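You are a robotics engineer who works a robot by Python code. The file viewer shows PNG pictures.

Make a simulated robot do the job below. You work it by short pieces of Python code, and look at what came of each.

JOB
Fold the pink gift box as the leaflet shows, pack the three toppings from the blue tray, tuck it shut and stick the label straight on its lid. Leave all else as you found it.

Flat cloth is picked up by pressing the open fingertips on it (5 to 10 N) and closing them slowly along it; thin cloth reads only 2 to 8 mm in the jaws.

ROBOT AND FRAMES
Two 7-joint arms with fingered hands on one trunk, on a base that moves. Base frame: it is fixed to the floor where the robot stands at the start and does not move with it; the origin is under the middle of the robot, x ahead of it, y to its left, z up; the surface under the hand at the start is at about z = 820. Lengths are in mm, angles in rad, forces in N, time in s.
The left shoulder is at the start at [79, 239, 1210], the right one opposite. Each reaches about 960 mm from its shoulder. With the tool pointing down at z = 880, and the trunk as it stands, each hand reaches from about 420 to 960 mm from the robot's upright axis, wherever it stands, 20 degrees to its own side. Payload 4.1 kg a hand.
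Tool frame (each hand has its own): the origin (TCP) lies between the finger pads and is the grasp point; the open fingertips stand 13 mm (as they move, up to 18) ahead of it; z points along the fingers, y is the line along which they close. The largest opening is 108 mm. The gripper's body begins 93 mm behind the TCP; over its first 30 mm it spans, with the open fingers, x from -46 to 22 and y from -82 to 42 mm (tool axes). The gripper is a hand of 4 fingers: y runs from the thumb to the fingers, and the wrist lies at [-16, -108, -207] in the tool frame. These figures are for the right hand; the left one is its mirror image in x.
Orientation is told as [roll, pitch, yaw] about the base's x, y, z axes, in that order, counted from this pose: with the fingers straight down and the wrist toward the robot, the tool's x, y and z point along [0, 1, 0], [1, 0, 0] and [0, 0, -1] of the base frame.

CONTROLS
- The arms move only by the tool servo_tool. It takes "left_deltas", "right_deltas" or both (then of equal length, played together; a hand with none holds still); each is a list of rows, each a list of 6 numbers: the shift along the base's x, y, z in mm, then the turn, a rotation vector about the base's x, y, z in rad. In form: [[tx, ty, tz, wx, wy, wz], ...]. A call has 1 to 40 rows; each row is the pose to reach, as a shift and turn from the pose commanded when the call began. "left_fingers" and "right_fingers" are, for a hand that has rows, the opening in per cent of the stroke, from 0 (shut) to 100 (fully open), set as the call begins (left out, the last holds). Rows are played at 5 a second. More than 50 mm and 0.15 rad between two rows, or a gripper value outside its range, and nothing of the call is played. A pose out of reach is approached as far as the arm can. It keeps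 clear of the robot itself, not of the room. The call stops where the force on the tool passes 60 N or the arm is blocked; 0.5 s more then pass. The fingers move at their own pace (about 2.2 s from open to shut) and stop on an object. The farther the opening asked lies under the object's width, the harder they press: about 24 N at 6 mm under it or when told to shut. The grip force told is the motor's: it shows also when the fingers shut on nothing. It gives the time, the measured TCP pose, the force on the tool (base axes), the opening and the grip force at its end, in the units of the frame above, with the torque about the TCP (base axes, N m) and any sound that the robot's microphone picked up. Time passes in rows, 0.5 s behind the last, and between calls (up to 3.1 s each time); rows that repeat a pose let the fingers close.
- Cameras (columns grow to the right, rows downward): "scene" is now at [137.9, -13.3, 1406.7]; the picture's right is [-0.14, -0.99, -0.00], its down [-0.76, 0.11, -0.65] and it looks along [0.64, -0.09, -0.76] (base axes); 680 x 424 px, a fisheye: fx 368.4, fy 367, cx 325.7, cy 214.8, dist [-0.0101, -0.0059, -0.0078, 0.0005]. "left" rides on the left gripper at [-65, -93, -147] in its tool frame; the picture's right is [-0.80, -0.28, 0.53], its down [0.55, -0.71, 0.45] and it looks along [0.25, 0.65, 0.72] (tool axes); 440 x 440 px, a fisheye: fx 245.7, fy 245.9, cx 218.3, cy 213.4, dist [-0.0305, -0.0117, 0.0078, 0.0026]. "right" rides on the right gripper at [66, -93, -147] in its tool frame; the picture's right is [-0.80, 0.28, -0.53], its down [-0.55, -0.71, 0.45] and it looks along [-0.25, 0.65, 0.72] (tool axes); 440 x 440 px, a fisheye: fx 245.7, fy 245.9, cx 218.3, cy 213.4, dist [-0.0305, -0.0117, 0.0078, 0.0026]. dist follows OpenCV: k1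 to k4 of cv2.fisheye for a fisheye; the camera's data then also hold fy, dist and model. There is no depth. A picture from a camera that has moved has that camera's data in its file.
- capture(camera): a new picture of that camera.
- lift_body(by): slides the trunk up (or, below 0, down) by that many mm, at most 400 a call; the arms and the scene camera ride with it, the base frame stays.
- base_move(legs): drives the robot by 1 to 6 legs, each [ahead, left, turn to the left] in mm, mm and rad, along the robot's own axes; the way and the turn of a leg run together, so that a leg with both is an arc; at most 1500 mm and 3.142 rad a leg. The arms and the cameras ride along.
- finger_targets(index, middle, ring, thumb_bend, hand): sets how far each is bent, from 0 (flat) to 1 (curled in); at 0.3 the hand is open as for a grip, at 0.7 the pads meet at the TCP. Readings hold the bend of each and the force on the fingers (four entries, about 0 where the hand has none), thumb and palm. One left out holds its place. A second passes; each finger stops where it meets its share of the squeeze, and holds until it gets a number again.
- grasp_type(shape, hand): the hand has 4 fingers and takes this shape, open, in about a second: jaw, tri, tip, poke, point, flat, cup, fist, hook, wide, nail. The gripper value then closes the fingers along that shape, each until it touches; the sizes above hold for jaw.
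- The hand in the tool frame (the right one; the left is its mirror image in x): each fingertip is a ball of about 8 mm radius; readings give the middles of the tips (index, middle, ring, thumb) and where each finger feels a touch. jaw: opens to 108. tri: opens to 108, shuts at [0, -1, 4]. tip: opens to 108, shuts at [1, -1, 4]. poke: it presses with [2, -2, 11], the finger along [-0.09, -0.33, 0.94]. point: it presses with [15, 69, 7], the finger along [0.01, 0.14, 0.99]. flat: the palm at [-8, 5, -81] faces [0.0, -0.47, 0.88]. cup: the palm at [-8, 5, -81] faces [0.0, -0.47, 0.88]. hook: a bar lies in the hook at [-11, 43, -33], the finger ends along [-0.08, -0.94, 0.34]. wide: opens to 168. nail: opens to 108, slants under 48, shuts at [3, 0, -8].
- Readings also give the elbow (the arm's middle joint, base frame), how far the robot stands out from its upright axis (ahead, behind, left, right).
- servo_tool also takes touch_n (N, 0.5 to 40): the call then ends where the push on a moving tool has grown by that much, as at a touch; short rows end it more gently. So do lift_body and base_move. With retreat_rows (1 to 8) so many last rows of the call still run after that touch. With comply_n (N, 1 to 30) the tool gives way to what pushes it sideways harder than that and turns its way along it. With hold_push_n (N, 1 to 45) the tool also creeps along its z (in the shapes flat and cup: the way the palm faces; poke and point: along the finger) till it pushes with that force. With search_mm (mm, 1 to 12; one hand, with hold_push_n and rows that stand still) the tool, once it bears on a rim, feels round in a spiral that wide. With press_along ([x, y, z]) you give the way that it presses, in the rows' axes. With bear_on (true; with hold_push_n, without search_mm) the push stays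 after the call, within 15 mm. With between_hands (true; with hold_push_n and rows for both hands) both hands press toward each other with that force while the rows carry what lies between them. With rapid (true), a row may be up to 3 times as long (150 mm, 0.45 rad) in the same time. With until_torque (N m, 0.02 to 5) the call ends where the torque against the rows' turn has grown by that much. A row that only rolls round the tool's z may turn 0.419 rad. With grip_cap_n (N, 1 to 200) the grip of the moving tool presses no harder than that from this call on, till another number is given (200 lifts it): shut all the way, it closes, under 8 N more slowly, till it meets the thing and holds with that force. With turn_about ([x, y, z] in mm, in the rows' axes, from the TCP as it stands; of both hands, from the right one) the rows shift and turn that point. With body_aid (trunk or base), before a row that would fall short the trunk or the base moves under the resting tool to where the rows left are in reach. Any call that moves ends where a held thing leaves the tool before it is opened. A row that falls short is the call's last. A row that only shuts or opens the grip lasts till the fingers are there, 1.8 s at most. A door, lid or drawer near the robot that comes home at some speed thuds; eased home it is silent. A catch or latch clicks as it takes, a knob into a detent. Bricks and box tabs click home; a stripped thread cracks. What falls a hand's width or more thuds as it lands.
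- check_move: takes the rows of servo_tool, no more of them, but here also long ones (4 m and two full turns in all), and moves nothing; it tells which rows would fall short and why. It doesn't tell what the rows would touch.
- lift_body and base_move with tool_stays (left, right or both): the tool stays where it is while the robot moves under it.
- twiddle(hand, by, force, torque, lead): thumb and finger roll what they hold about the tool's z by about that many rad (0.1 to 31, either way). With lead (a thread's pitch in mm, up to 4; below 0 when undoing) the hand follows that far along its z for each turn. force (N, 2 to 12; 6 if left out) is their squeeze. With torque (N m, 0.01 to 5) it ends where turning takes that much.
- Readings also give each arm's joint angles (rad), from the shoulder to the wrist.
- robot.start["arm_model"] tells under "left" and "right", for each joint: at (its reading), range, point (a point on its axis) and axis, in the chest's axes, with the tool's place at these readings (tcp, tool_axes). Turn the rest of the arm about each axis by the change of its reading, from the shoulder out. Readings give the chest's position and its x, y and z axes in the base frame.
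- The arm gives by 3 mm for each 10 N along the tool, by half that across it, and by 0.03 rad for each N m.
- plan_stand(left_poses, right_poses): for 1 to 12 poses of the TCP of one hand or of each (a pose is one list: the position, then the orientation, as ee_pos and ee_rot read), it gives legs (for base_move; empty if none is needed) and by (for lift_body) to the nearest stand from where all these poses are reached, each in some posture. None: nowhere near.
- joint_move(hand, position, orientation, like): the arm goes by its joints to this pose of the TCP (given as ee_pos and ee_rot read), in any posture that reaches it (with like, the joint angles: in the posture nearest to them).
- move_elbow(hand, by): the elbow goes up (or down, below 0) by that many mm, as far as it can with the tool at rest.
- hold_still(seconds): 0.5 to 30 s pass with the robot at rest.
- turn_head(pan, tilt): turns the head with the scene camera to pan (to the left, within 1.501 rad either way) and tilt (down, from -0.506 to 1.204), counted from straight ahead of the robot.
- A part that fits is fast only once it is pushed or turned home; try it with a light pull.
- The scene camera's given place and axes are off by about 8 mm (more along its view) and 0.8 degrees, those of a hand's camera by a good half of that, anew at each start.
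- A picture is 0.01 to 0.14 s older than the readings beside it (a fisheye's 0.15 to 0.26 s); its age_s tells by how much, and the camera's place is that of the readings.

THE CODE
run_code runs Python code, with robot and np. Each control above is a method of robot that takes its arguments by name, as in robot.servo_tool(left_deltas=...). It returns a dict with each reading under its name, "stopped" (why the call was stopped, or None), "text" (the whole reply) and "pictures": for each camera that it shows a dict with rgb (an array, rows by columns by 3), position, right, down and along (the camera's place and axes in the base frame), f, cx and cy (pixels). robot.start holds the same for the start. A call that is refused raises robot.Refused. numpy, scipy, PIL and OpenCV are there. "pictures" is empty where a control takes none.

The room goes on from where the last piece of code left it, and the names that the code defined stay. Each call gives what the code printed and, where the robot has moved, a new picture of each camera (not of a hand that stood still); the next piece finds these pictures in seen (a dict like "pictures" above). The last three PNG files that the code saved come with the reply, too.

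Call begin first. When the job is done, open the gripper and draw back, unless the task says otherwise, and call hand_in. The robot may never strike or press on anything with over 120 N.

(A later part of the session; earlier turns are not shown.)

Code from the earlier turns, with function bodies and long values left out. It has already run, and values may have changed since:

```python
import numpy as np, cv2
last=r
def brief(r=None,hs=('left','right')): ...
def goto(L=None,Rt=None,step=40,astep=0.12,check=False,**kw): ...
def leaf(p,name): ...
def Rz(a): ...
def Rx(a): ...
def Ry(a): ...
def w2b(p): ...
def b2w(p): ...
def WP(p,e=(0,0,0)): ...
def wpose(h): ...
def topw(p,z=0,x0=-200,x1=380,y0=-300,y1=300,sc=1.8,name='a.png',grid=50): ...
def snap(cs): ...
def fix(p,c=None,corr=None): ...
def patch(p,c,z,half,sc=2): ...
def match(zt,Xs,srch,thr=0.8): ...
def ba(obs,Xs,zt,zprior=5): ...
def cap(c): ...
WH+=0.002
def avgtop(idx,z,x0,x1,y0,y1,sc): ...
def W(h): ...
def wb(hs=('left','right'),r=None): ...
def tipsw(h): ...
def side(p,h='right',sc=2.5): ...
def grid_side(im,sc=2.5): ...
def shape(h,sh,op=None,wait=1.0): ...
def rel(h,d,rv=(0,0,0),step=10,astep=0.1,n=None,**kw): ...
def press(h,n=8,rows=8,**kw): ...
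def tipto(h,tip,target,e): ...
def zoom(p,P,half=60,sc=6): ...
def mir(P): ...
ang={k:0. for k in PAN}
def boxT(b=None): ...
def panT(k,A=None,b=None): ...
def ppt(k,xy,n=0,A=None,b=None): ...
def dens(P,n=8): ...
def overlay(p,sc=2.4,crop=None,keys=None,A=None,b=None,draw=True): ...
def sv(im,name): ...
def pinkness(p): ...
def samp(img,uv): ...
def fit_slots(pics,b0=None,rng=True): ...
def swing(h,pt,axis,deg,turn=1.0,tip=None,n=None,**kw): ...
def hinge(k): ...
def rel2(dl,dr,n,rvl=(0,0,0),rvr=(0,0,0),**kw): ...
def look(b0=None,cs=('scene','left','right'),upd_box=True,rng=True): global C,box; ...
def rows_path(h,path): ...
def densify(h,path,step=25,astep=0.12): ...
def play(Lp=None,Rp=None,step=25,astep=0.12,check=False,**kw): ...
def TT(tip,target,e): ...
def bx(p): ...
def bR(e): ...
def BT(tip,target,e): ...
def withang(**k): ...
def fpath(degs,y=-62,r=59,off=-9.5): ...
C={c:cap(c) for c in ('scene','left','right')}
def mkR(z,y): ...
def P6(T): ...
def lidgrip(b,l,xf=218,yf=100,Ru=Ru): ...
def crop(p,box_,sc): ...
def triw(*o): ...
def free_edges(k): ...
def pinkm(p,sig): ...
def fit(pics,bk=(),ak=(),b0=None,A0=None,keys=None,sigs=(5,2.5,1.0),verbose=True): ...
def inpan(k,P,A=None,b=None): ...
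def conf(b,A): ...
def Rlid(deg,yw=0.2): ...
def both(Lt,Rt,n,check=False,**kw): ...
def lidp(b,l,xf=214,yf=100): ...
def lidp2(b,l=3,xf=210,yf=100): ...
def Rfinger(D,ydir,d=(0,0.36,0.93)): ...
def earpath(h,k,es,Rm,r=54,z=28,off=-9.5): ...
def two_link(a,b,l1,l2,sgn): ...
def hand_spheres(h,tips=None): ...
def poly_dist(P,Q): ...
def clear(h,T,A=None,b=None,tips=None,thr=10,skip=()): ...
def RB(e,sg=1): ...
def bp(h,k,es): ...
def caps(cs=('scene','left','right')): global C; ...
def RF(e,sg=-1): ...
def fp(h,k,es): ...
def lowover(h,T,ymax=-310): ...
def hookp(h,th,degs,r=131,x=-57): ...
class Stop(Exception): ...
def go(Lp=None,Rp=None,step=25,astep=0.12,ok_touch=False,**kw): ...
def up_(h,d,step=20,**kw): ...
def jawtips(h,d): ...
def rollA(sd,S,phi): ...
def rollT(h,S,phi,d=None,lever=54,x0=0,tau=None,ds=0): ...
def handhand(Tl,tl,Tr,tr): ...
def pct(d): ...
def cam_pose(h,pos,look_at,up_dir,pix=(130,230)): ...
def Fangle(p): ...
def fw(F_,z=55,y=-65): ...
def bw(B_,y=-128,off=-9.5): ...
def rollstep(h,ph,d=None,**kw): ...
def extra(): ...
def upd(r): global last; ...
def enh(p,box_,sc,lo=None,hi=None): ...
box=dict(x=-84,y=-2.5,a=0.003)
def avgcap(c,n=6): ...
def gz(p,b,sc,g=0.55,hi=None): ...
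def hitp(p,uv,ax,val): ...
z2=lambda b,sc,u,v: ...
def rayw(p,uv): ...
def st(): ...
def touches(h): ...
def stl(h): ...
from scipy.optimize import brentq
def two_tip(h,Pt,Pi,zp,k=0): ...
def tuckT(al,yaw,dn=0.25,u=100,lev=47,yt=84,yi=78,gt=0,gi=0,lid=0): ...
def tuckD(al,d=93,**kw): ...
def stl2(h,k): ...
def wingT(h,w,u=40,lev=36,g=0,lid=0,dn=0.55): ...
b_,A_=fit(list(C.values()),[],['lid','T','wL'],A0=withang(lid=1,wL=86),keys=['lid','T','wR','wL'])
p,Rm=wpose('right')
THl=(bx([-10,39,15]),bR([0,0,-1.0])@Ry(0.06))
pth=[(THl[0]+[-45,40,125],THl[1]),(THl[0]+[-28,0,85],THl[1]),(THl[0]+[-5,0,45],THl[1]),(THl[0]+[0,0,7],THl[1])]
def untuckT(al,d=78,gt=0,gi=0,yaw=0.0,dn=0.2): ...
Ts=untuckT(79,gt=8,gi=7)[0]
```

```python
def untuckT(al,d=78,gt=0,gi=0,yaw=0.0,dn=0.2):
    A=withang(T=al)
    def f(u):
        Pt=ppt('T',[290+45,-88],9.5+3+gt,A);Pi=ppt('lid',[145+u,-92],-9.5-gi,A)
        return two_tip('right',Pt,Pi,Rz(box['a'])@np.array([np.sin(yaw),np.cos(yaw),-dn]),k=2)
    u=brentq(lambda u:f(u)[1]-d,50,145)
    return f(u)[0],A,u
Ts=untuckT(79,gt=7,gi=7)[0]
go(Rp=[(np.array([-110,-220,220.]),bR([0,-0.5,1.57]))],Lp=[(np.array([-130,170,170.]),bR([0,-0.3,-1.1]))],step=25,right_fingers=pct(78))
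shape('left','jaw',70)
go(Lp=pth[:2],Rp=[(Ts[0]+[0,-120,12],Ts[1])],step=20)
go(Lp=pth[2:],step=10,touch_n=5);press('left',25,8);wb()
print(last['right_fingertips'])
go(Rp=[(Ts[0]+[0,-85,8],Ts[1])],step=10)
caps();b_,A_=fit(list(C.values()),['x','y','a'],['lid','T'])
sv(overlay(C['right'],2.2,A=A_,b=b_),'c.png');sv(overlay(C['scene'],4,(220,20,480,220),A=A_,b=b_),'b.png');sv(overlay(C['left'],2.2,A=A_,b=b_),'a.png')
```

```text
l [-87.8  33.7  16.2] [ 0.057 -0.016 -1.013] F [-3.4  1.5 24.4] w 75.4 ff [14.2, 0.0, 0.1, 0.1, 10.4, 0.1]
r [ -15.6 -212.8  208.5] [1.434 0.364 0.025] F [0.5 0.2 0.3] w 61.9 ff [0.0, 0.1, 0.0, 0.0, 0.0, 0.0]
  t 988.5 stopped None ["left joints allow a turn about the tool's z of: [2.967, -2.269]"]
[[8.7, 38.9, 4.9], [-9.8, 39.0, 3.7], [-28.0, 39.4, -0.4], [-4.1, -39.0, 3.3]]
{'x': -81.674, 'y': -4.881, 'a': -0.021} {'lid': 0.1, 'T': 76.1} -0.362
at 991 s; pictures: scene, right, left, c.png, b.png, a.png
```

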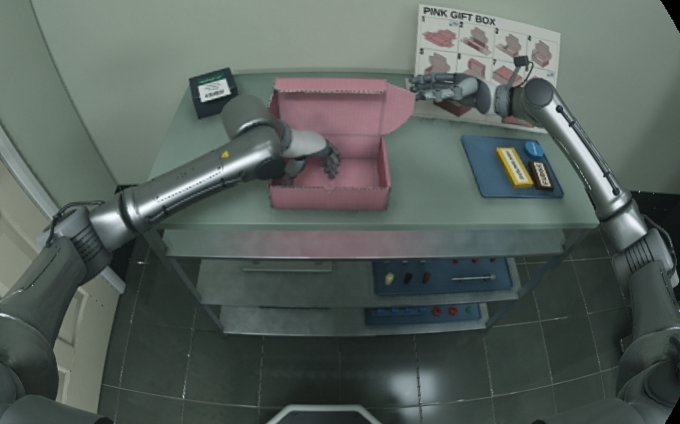

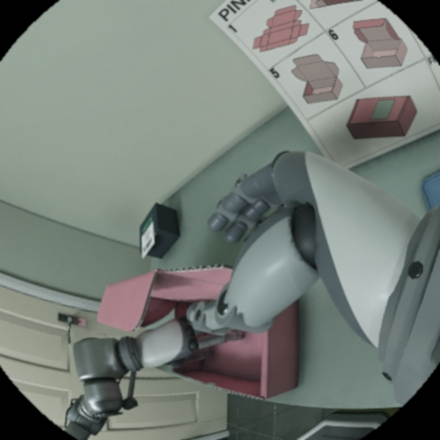

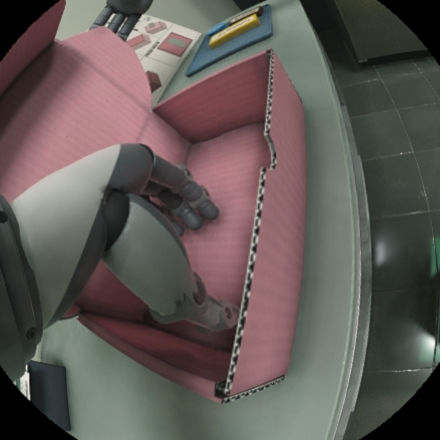

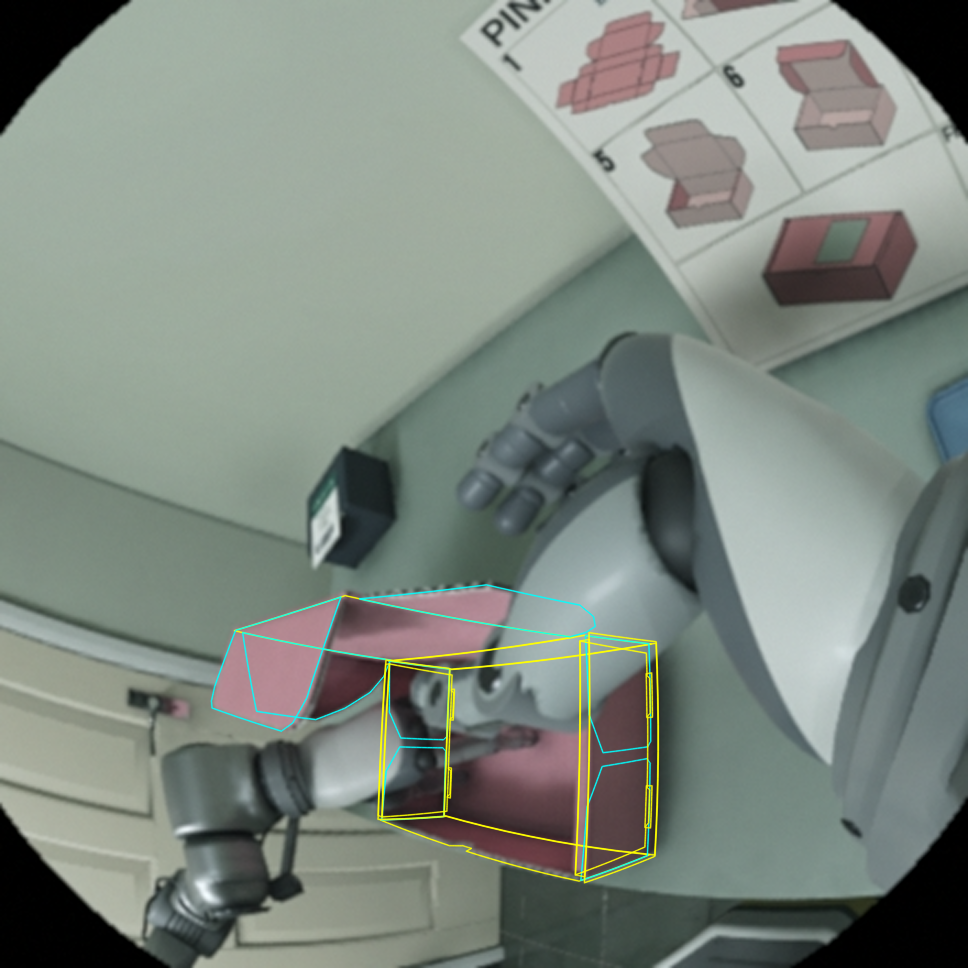

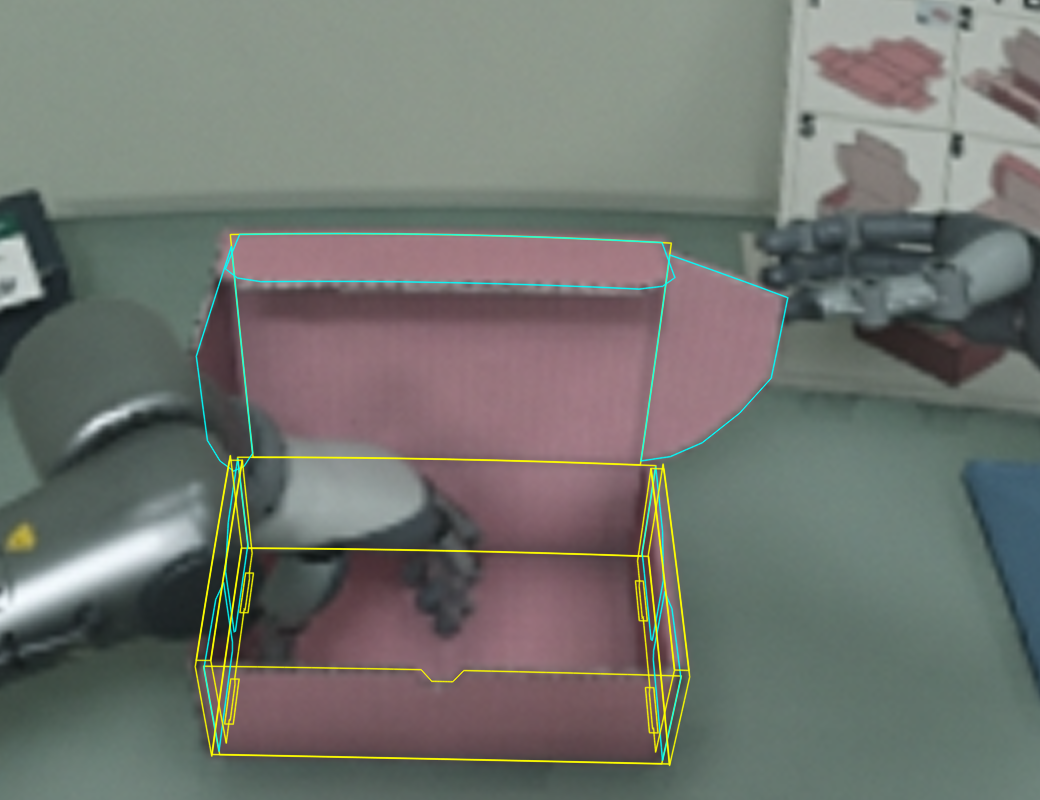

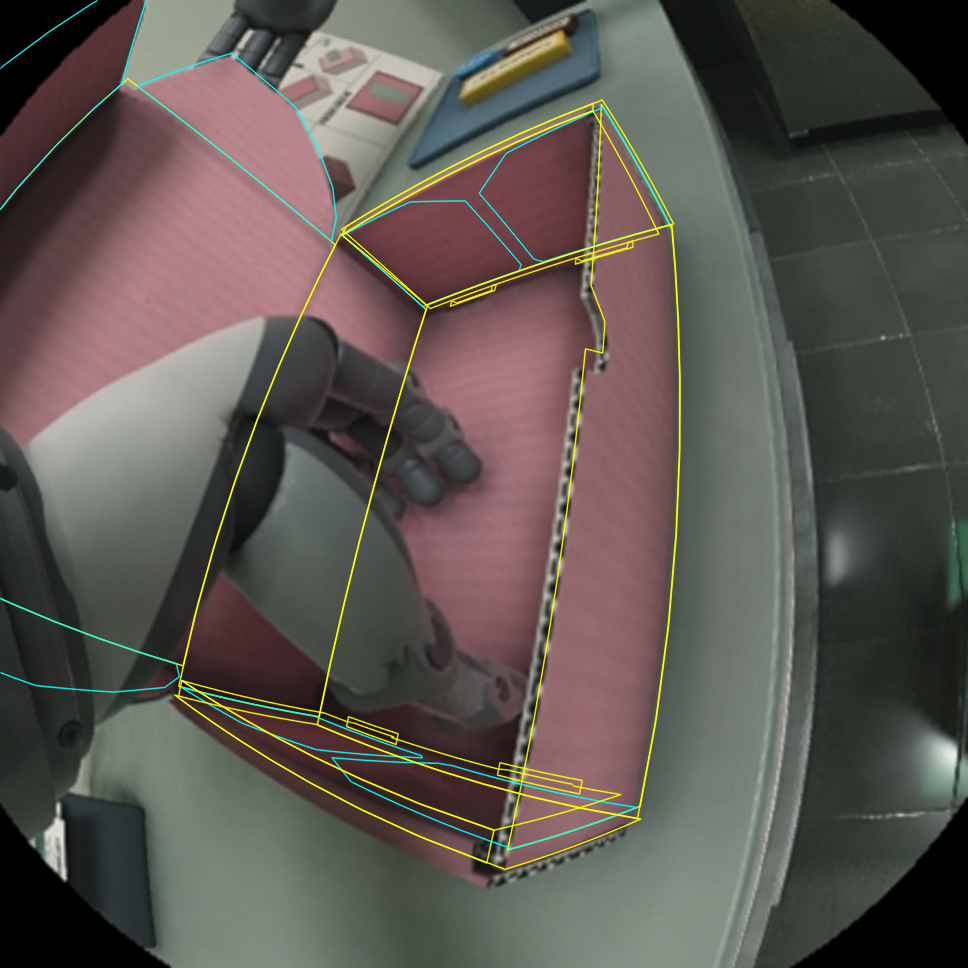

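```python
box.update(x=-80.5,y=-4,a=-0.015);ang.update(T=78)
Ts=untuckT(79,gt=7,gi=7)[0]
go(Rp=[Ts],step=8,touch_n=4)
for al in (75,60,45,32):
    T,A,u=untuckT(al);go(Rp=[T],step=3,astep=0.04,touch_n=10,ok_touch=True)
    print(al,last['right_finger forces'],np.round(Rz(-WH)@last['right_contact_force'],1),np.round(inpan('lid',tipsw('right'))[2:]).tolist(),last['stopped'])
    if last['stopped']: break
caps();b_,A_=fit(list(C.values()),[],['lid','T'],A0=A,keys=['lid','T','wR','wL'])
sv(overlay(C['right'],2.2,A=A_),'c.png');sv(overlay(C['scene'],4,(220,20,480,220),A=A_),'b.png')
```

```text
75 [0.0, 0.1, 0.0, 0.0, 0.2, 0.0] [-0.8 -0.2 -0.5] [[230.0, -92.0, -11.0], [288.0, -87.0, 45.0]] None
60 [0.1, 0.0, 0.1, 0.0, 1.0, 0.1] [ 0.5 -0.7 -1.6] [[242.0, -93.0, -10.0], [302.0, -89.0, 46.0]] None
45 [0.0, 0.0, 0.5, 0.0, 1.4, 0.1] [ 1.2 -0.5 -1.8] [[248.0, -92.0, -8.0], [312.0, -88.0, 42.0]] None
32 [0.0, 0.0, 1.3, 0.0, 1.8, 0.0] [ 0.9 -0.9 -3.9] [[253.0, -91.0, -10.0], [322.0, -88.0, 36.0]] None
{'x': -80.5, 'y': -4, 'a': -0.015} {'lid': -1.6, 'T': 42.4} -0.762
at 1000 s; pictures: scene, right, c.png, b.png
```

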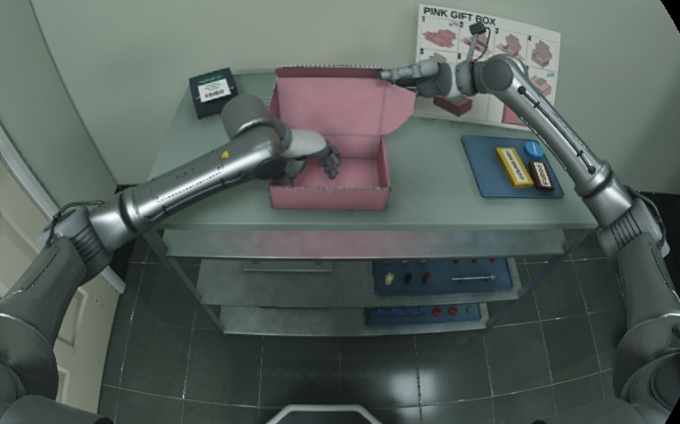

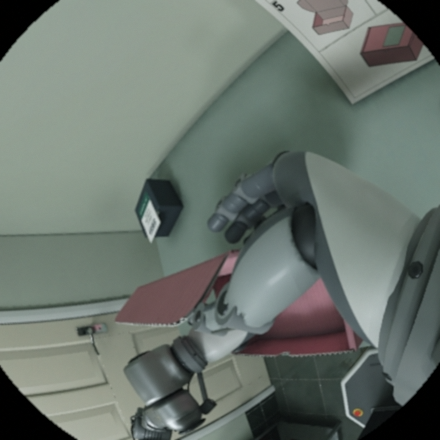

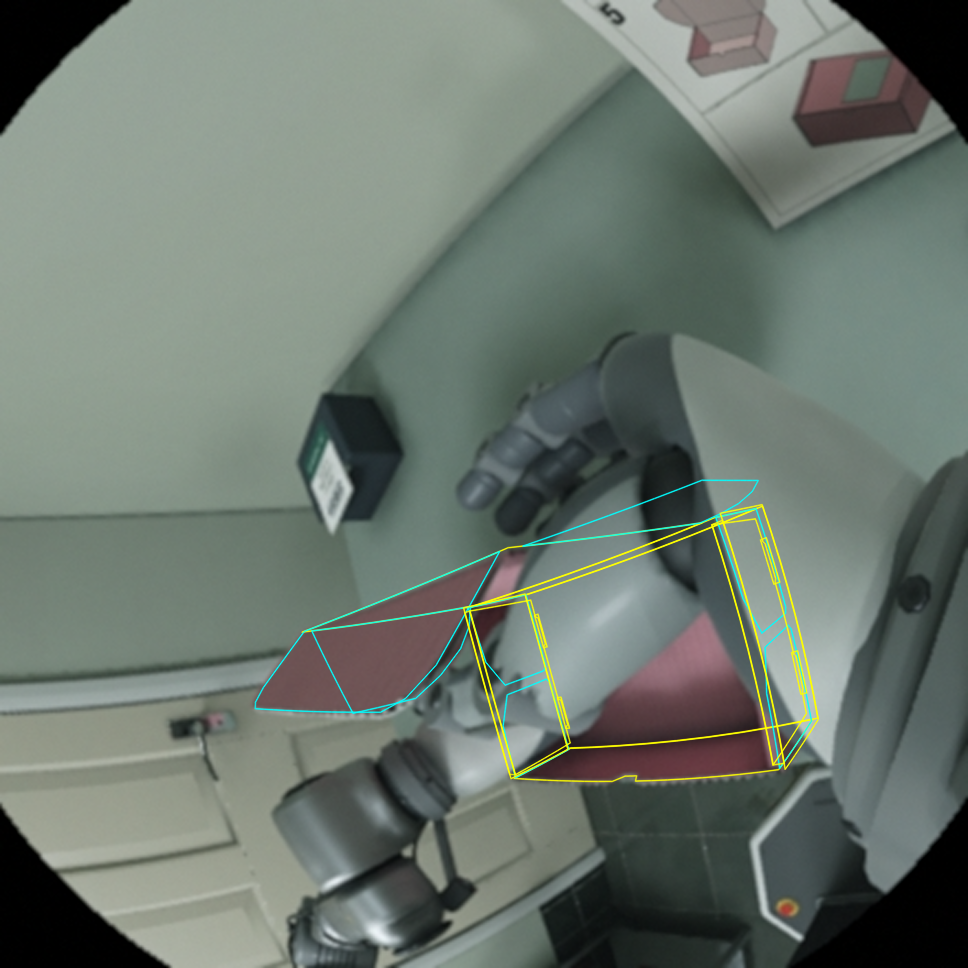

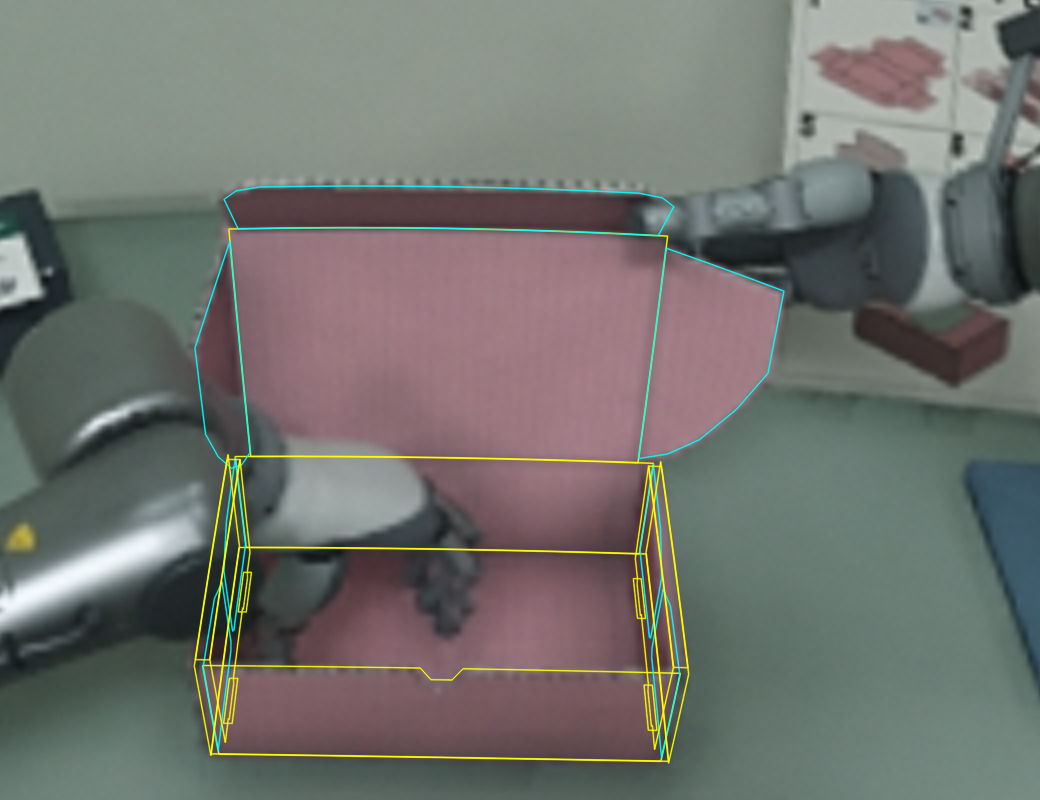

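```python
for al in (24,17):
    T,A,u=untuckT(al);go(Rp=[T],step=3,astep=0.04,touch_n=10,ok_touch=True)
    print(al,last['right_finger forces'],np.round(Rz(-WH)@last['right_contact_force'],1),np.round(inpan('lid',tipsw('right'))[2:]).tolist(),last['stopped'])
caps();b_,A_=fit(list(C.values()),[],['lid','T'],A0=withang(T=28),keys=['lid','T','wR','wL'])
go(Rp=[untuckT(al,gt=g,gi=g)[0] for al,g in ((35,1),(50,3),(65,6),(72,7))],step=4,astep=0.05)
p,Rm=wpose('right');go(Rp=[(p+[0,-95,10],Rm)],step=12)
caps();b_,A_=fit(list(C.values()),[],['lid','T'],A0=withang(T=66),keys=['lid','T','wR','wL'])
sv(overlay(C['right'],2.2,A=A_),'c.png');sv(overlay(C['scene'],4,(220,20,480,220),A=A_),'b.png')
```

```text
24 [0.1, 0.0, 2.3, 0.0, 1.9, 0.1] [ 0.6 -0.1 -3.2] [[254.0, -93.0, -11.0], [326.0, -89.0, 29.0]] None
17 [0.0, 0.1, 2.7, 0.1, 1.8, 0.0] [ 0.3 -0.3 -2.4] [[256.0, -92.0, -10.0], [330.0, -87.0, 24.0]] None
{'x': -80.5, 'y': -4, 'a': -0.015} {'lid': -2.2, 'T': 29.8} -0.7
{'x': -80.5, 'y': -4, 'a': -0.015} {'lid': 1.9, 'T': 85.4} -0.552
at 1008 s; pictures: scene, right, c.png, b.png
```

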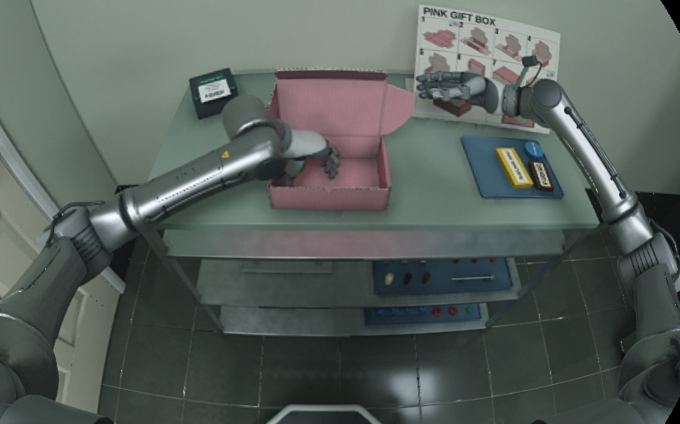

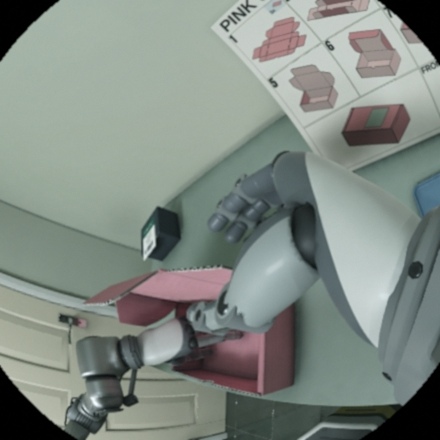

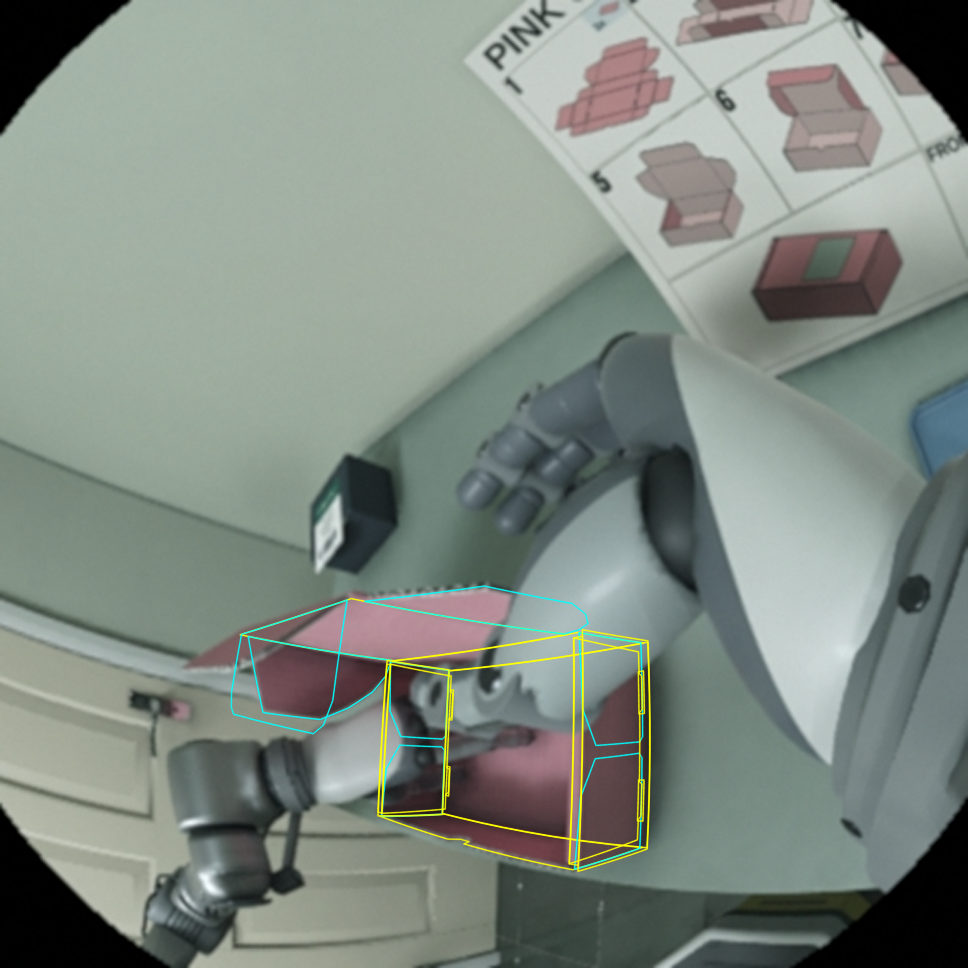

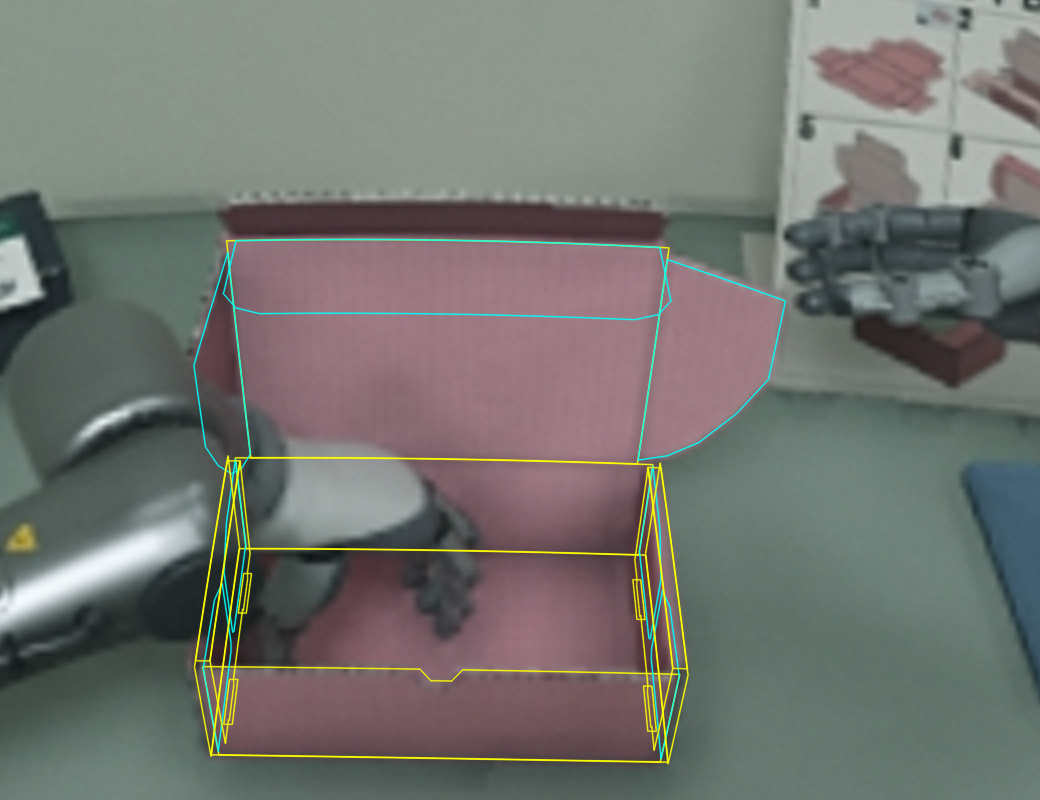

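```python
b_,A_=fit([C['right'],C['scene']],[],['lid','T'],A0=withang(T=46,lid=0),keys=['lid','T','wR','wL'],sigs=(2.5,1))
ang.update(T=A_['T'],lid=0)
def tuckT(al,yaw,dn=0.25,u=100,lev=47,yt=84,yi=78,gt=0,gi=0,lid=0,h='left'):
    sg=1 if h=='left' else -1
    A=withang(T=al,lid=lid)
    Pt=ppt('lid',[145+u,sg*yt],9.5+gt,A);Pi=ppt('T',[290+lev,sg*yi],-9.5-gi,A)
    zp=Rz(box['a'])@np.array([np.sin(yaw),-sg*np.cos(yaw),-dn])
    return (*two_tip(h,Pt,Pi,zp),A)
path=[]
for al in [45,60,80,95,103]:
    T,d,A,u=tuckD(al,88,h='right');path.append(T)
    print(al,round(u),np.round(T[0]),'wrist',np.round(T[0]+T[1]@[-16,-108,-207]),'cam',np.round(T[0]+T[1]@[66,-93,-147]),clear('right',T,A=A,tips=jawtips('right',d),thr=5),handhand(wpose('left'),None,T,jawtips('right',d)))
Ts,d,A,u=tuckD(45,88,gt=8,gi=8,h='right')
for dy in (0,20,40,60,90,120): print(dy,clear('right',(Ts[0]+[0,-dy,dy*0.15],Ts[1]),tips=jawtips('right',88),thr=8))
print(play(Rp=[(np.array([-50,-225,240.]),wpose('right')[1]),(Ts[0]+[-10,-145,25],Ts[1]),Ts]+path,step=50,astep=0.15,check=True)[:600])
```

```text
{'x': -80.5, 'y': -4, 'a': -0.015} {'lid': -0.1, 'T': 44.2} -0.722
45 103 [-25. -85. 218.] wrist [ -42. -311.  159.] cam [-111. -236.  152.] {'thumb/lid': 1, 'thumb_tip/lid': 0, 'idx/T': 1, 'idx_tip/T': 0, 'thumb/wR': 2} (116, 'palm', 'thumb_tip')
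60 98 [-30. -83. 212.] wrist [ -47. -310.  158.] cam [-113. -233.  139.] {'thumb/lid': 2, 'thumb_tip/lid': 0, 'idx/T': 2, 'idx_tip/T': 0, 'thumb/wR': 3} (114, 'palm', 'thumb_tip')
80 89 [-35. -81. 200.] wrist [ -55. -309.  153.] cam [-114. -231.  123.] {'thumb/lid': 2, 'thumb_tip/lid': 0, 'idx/T': 3, 'idx_tip/T': 0, 'thumb/wR': 3} (109, 'mid', 'thumb_tip')
95 79 [-36. -79. 188.] wrist [ -63. -308.  146.] cam [-117. -228.  111.] {'thumb/lid': 2, 'thumb_tip/lid': 0, 'idx/T': 4, 'idx_tip/T': 0, 'thumb/wR': 4} (105, 'mid', 'thumb_tip')
103 73 [-37. -78. 182.] wrist [ -69. -306.  142.] cam [-120. -225.  105.] {'thumb/lid': 2, 'thumb_tip/lid': 0, 'idx/T': 4, 'idx_tip/T': 0, 'mid_tip/T': 5, 'thumb/wR': 5} (99, 'palm', 'idx_tip')
0 {'idx_tip/T': 8}
20 {}
40 {'thumb_tip/wR': 8}
60 {'thumb_tip/wR': 7}
90 {}
120 {}
every row is in reach
at 1008 s; pictures: scene
```

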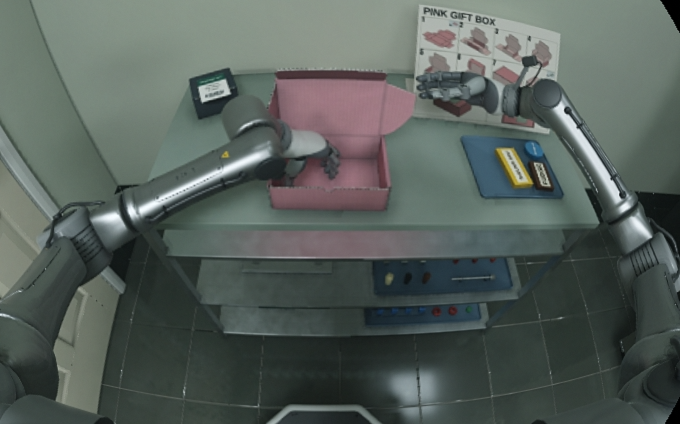

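```python
go(Rp=[(np.array([-50,-225,240.]),wpose('right')[1]),(Ts[0]+[-10,-145,25],Ts[1])],step=20,astep=0.12,right_fingers=pct(88))
go(Rp=[(Ts[0]+[0,-90,14],Ts[1]),Ts],step=10,touch_n=4)
for al in (50,65,80,90,98):
    T,d,A,u=tuckD(al,88,h='right'); go(Rp=[T],step=3,astep=0.04,touch_n=12,ok_touch=True); print(al,end=' ');stl2('right','lid')
    if last['stopped']: break
caps();b_,A_=fit([C['right']],[],['lid','T'],A0=withang(T=102),keys=['lid','T','wR'],sigs=(2.5,1))
sv(overlay(C['right'],2.2,A=A_),'a.png');sv(overlay(C['scene'],4,(220,20,480,220),A=A_),'b.png')
```

```text
50 [0.5, 0.0, 0.1, 0.0, 1.6, 0.1] F [-0.8  0.1  0.3] [[328.0, -65.0, 31.0], [247.0, -89.0, 8.0]] None
65 [1.4, 0.1, 0.0, 0.0, 2.9, 0.0] F [-1.4 -1.7  2.2] [[321.0, -64.0, 40.0], [244.0, -90.0, 9.0]] None
80 [2.1, 0.0, 0.1, 0.0, 2.7, 0.1] F [-1.9 -1.4  2.9] [[311.0, -57.0, 46.0], [236.0, -87.0, 8.0]] None
90 [2.9, 0.1, 0.0, 0.0, 2.8, 0.1] F [-1.7  0.   3.7] [[300.0, -54.0, 50.0], [230.0, -87.0, 11.0]] None
98 [3.1, 0.0, 0.1, 0.0, 3.8, 0.0] F [-2.3 -1.1  4.7] [[293.0, -54.0, 51.0], [225.0, -89.0, 10.0]] None
{'x': -80.5, 'y': -4, 'a': -0.015} {'lid': -0.2, 'T': 97.8} -0.415
at 1026 s; pictures: scene, right, a.png, b.png
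```

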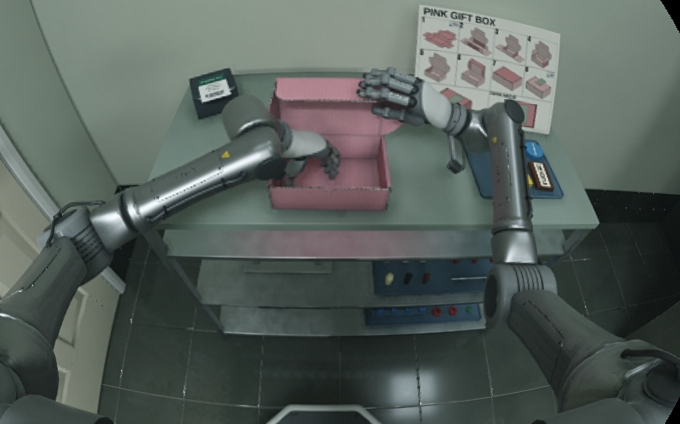

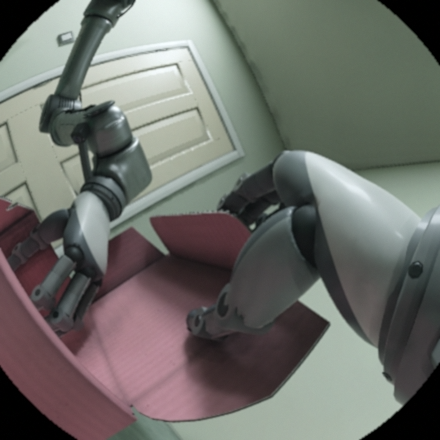

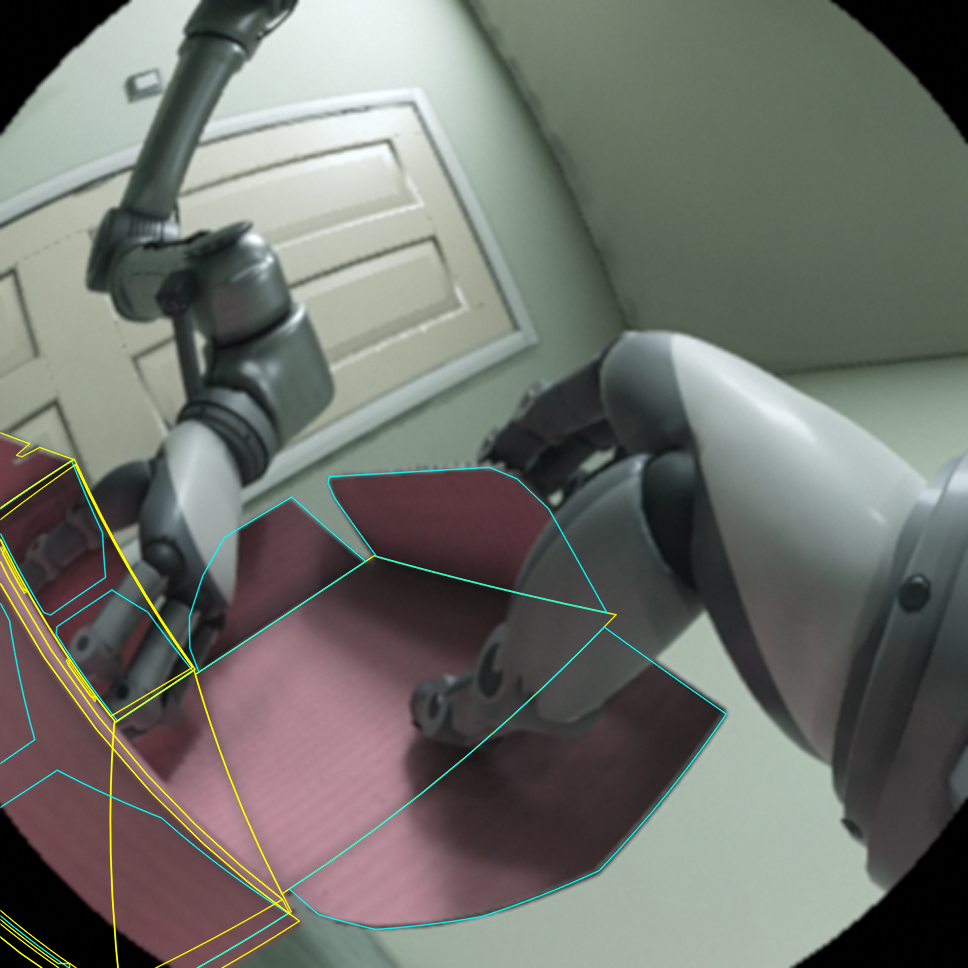

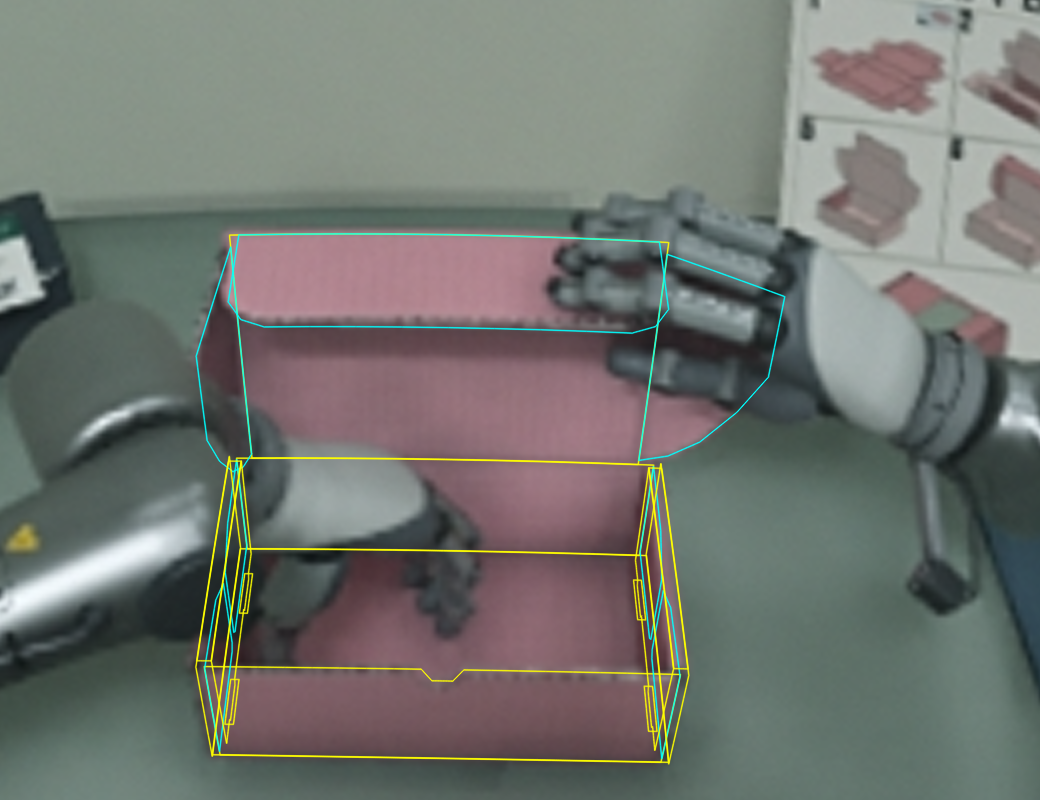

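```python
go(Rp=[tuckD(103,88,h='right')[0]],step=3,astep=0.04,touch_n=12);stl2('right','lid')
go(Rp=[tuckD(al,88,gt=g,h='right')[0] for al,g in ((90,2),(75,4),(60,6),(48,7))],step=5,astep=0.05)
p,Rm=wpose('right')
go(Rp=[(p+[-8,-60,10],Rm),(p+[-15,-125,25],Rm)],step=15)
caps();b_,A_=fit([C['right'],C['scene']],[],['lid','T'],A0=withang(T=67),keys=['lid','T','wR','wL'],sigs=(2.5,1))
sv(overlay(C['right'],2.2,A=A_),'a.png');sv(overlay(C['scene'],4,(220,20,480,220),A=A_),'b.png')
ang.update(T=A_['T'])
go(Rp=[(np.array([-50,-240,210.]),bR([0,-0.75,1.3]))],step=25)
shape('right','point',wait=1.5);PTr=np.array(last['right_fingertips'],float);print(PTr)
pth=[]
for w in (0,20,60,100,125):
    T,A=wingT('right',w);pth.append(T)
    print(w,np.round(T[0]),'wrist',np.round(T[0]+T[1]@[-16,-108,-207]),clear('right',T,A=A,tips=PTr,thr=12),handhand(wpose('left'),None,T,PTr))
T0,_=wingT('right',0,g=9)
app=[(T0[0]+[-10,-60,30],T0[1]),(T0[0]+[0,-30,8],T0[1]),T0]
print(play(Rp=app+pth,step=50,astep=0.15,check=True)[:400])
```

```text
[2.9, 0.1, 0.0, 0.1, 3.8, 0.0] F [-3.1 -1.8  4. ] [[288.0, -51.0, 52.0], [219.0, -89.0, 9.0]] None
{'x': -80.5, 'y': -4, 'a': -0.015} {'lid': -2.2, 'T': 68.5} -0.757
[[ 14.8  67.9  -0.5]
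 [-10.6  -8.2 -58.9]
 [-27.5  -9.7 -68. ]
 [ 11.4  34.3 -28.2]]
0 [   4. -199.   69.] wrist [ -52. -408.  158.] {'idx/wR': -4, 'idx_tip/wR': 6} (141, 'idx', 'idx_tip')
20 [ -12. -200.   69.] wrist [ -66. -410.  158.] {'idx/wR': 2, 'idx_tip/wR': 2} (135, 'idx', 'idx_tip')
60 [ -36. -188.   69.] wrist [ -87. -399.  158.] {'idx/wR': 4, 'idx_tip/wR': 0} (117, 'idx', 'idx_tip')
100 [ -50. -165.   69.] wrist [-115. -371.  158.] {'idx/wR': 5, 'idx_tip/wR': -1} (94, 'idx', 'idx_tip')
125 [ -49. -149.   69.] wrist [-121. -353.  158.] {'idx/wR': 5, 'idx_tip/wR': -1} (82, 'idx', 'idx_tip')
every row is in reach
at 1037 s; pictures: scene, right, a.png, b.png
```

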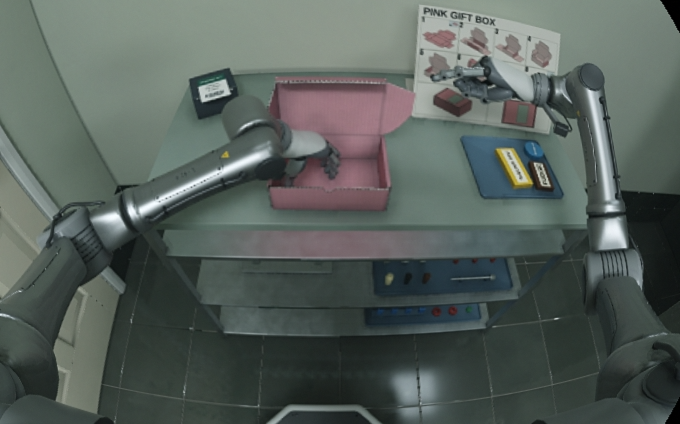

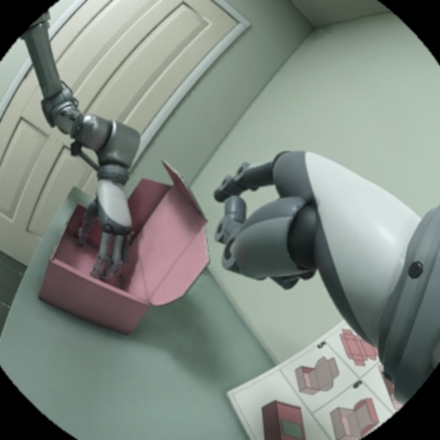

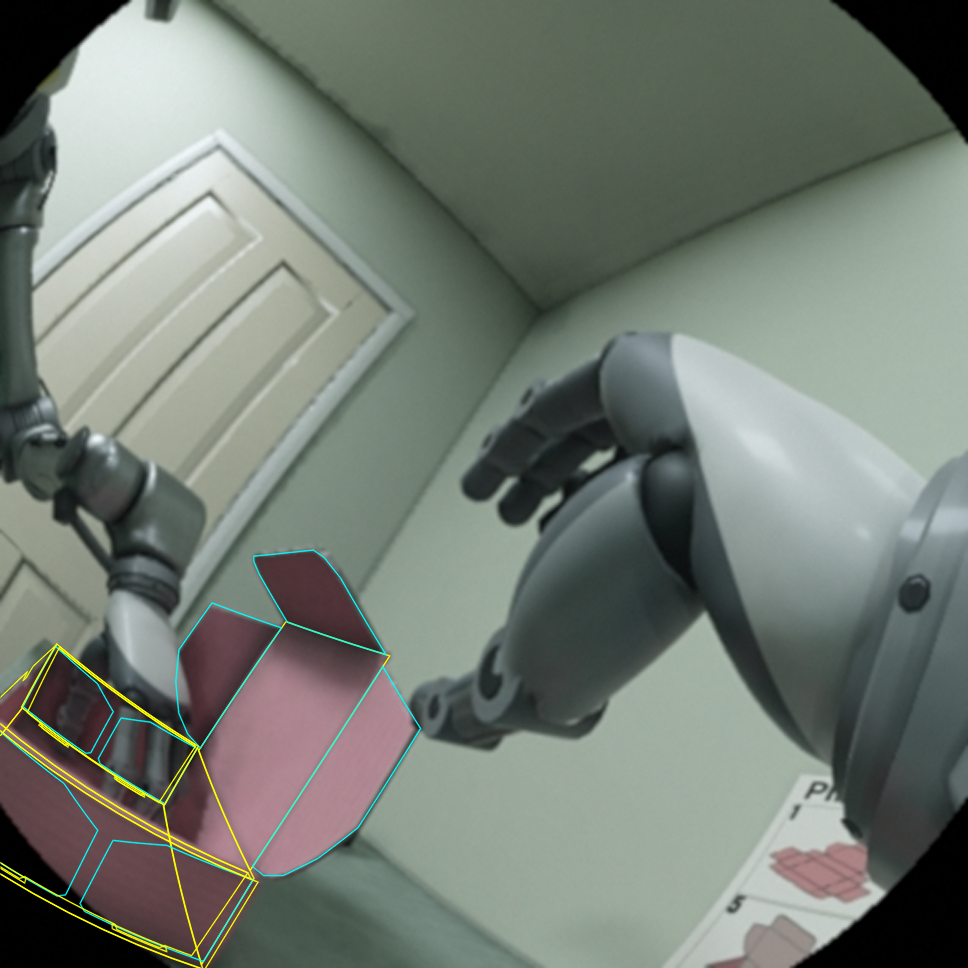

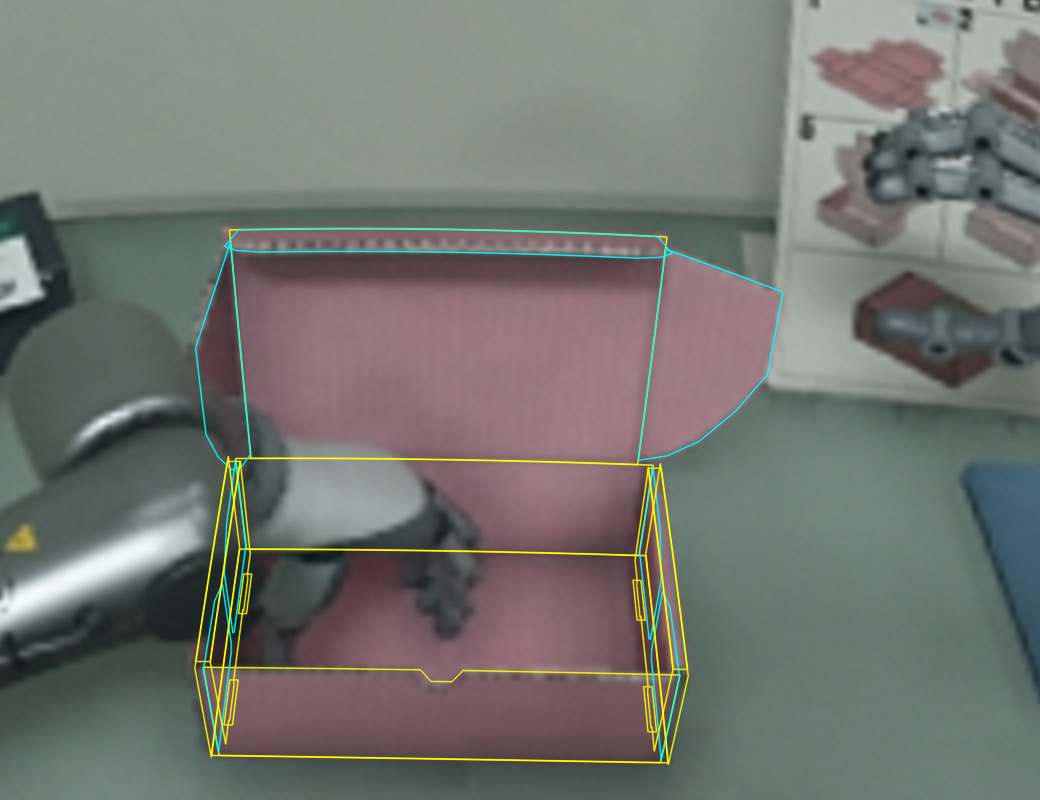

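```python
ang.update(T=66,lid=0)
go(Rp=app[:1],step=20);go(Rp=app[1:],step=8,touch_n=4)
for w,l in ((0,0),(20,0),(40,0),(60,0),(75,6),(90,4),(105,2),(115,1),(123,0)):
    T,A=wingT('right',w,lid=l);go(Rp=[T],step=3,astep=0.04,touch_n=9,ok_touch=True);print(w,end=' ');stl2('right','lid')
    if last['stopped']: break
caps();sv(overlay(C['left'],2.2,A=A),'a.png')
if not last['stopped']:
    go(Rp=[wingT('right',w,g=g)[0] for w,g in ((105,3),(90,6),(75,10))],step=5,astep=0.05)
    up_('right',[-25,-40,50],step=15)
    caps();b_,A_=fit(list(C.values()),[],['lid','T','wR'],A0=withang(lid=0,wR=84),keys=['lid','T','wR','wL'],sigs=(2.5,1))
    sv(overlay(C['left'],2.2,A=A_),'c.png');sv(overlay(C['scene'],4,(220,20,480,220),A=A_),'b.png')
```

```text
0 [0.7, 0.0, 0.0, 0.0, 0.0, 0.0] F [ 0.5 -0.4 -1.2] [[186.0, -140.0, -15.0], [186.0, -183.0, -4.0]] None
20 [1.7, 0.0, 0.0, 0.1, 0.1, 0.0] F [ 2.2  0.1 -0.8] [[187.0, -140.0, 1.0], [187.0, -184.0, 12.0]] None
40 [3.5, 0.1, 0.0, 0.0, 0.0, 0.0] F [ 3.  -1.3  0.2] [[183.0, -139.0, 13.0], [184.0, -181.0, 24.0]] None
60 [4.4, 0.0, 0.0, 0.0, 0.1, 0.0] F [ 2.9 -3.5 -1.2] [[184.0, -130.0, 26.0], [186.0, -172.0, 34.0]] None
75 [2.8, 0.0, 0.0, 0.1, 0.1, 0.0] F [ 0.1 -1.9  0. ] [[184.0, -121.0, 37.0], [182.0, -165.0, 47.0]] None
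90 [2.2, 0.1, 0.0, 0.1, 0.1, 0.0] F [ 0.7 -1.3 -0.2] [[182.0, -112.0, 39.0], [182.0, -155.0, 51.0]] None
105 [2.2, 0.0, 0.1, 0.0, 0.1, 0.0] F [-0.6 -2.4  1.2] [[183.0, -104.0, 40.0], [183.0, -146.0, 51.0]] None
115 [2.8, 0.0, 0.0, 0.0, 0.1, 0.0] F [-1.  -3.6  0. ] [[184.0, -100.0, 36.0], [186.0, -141.0, 49.0]] None
123 [3.2, 0.0, 0.0, 0.0, 0.1, 0.0] F [-1.1 -2.9  0.2] [[185.0, -89.0, 37.0], [185.0, -131.0, 50.0]] None
{'x': -80.5, 'y': -4, 'a': -0.015} {'lid': -1.2, 'T': 65.0, 'wR': 89.4} -0.798
at 1059 s; pictures: scene, right, a.png, c.png, b.png
```

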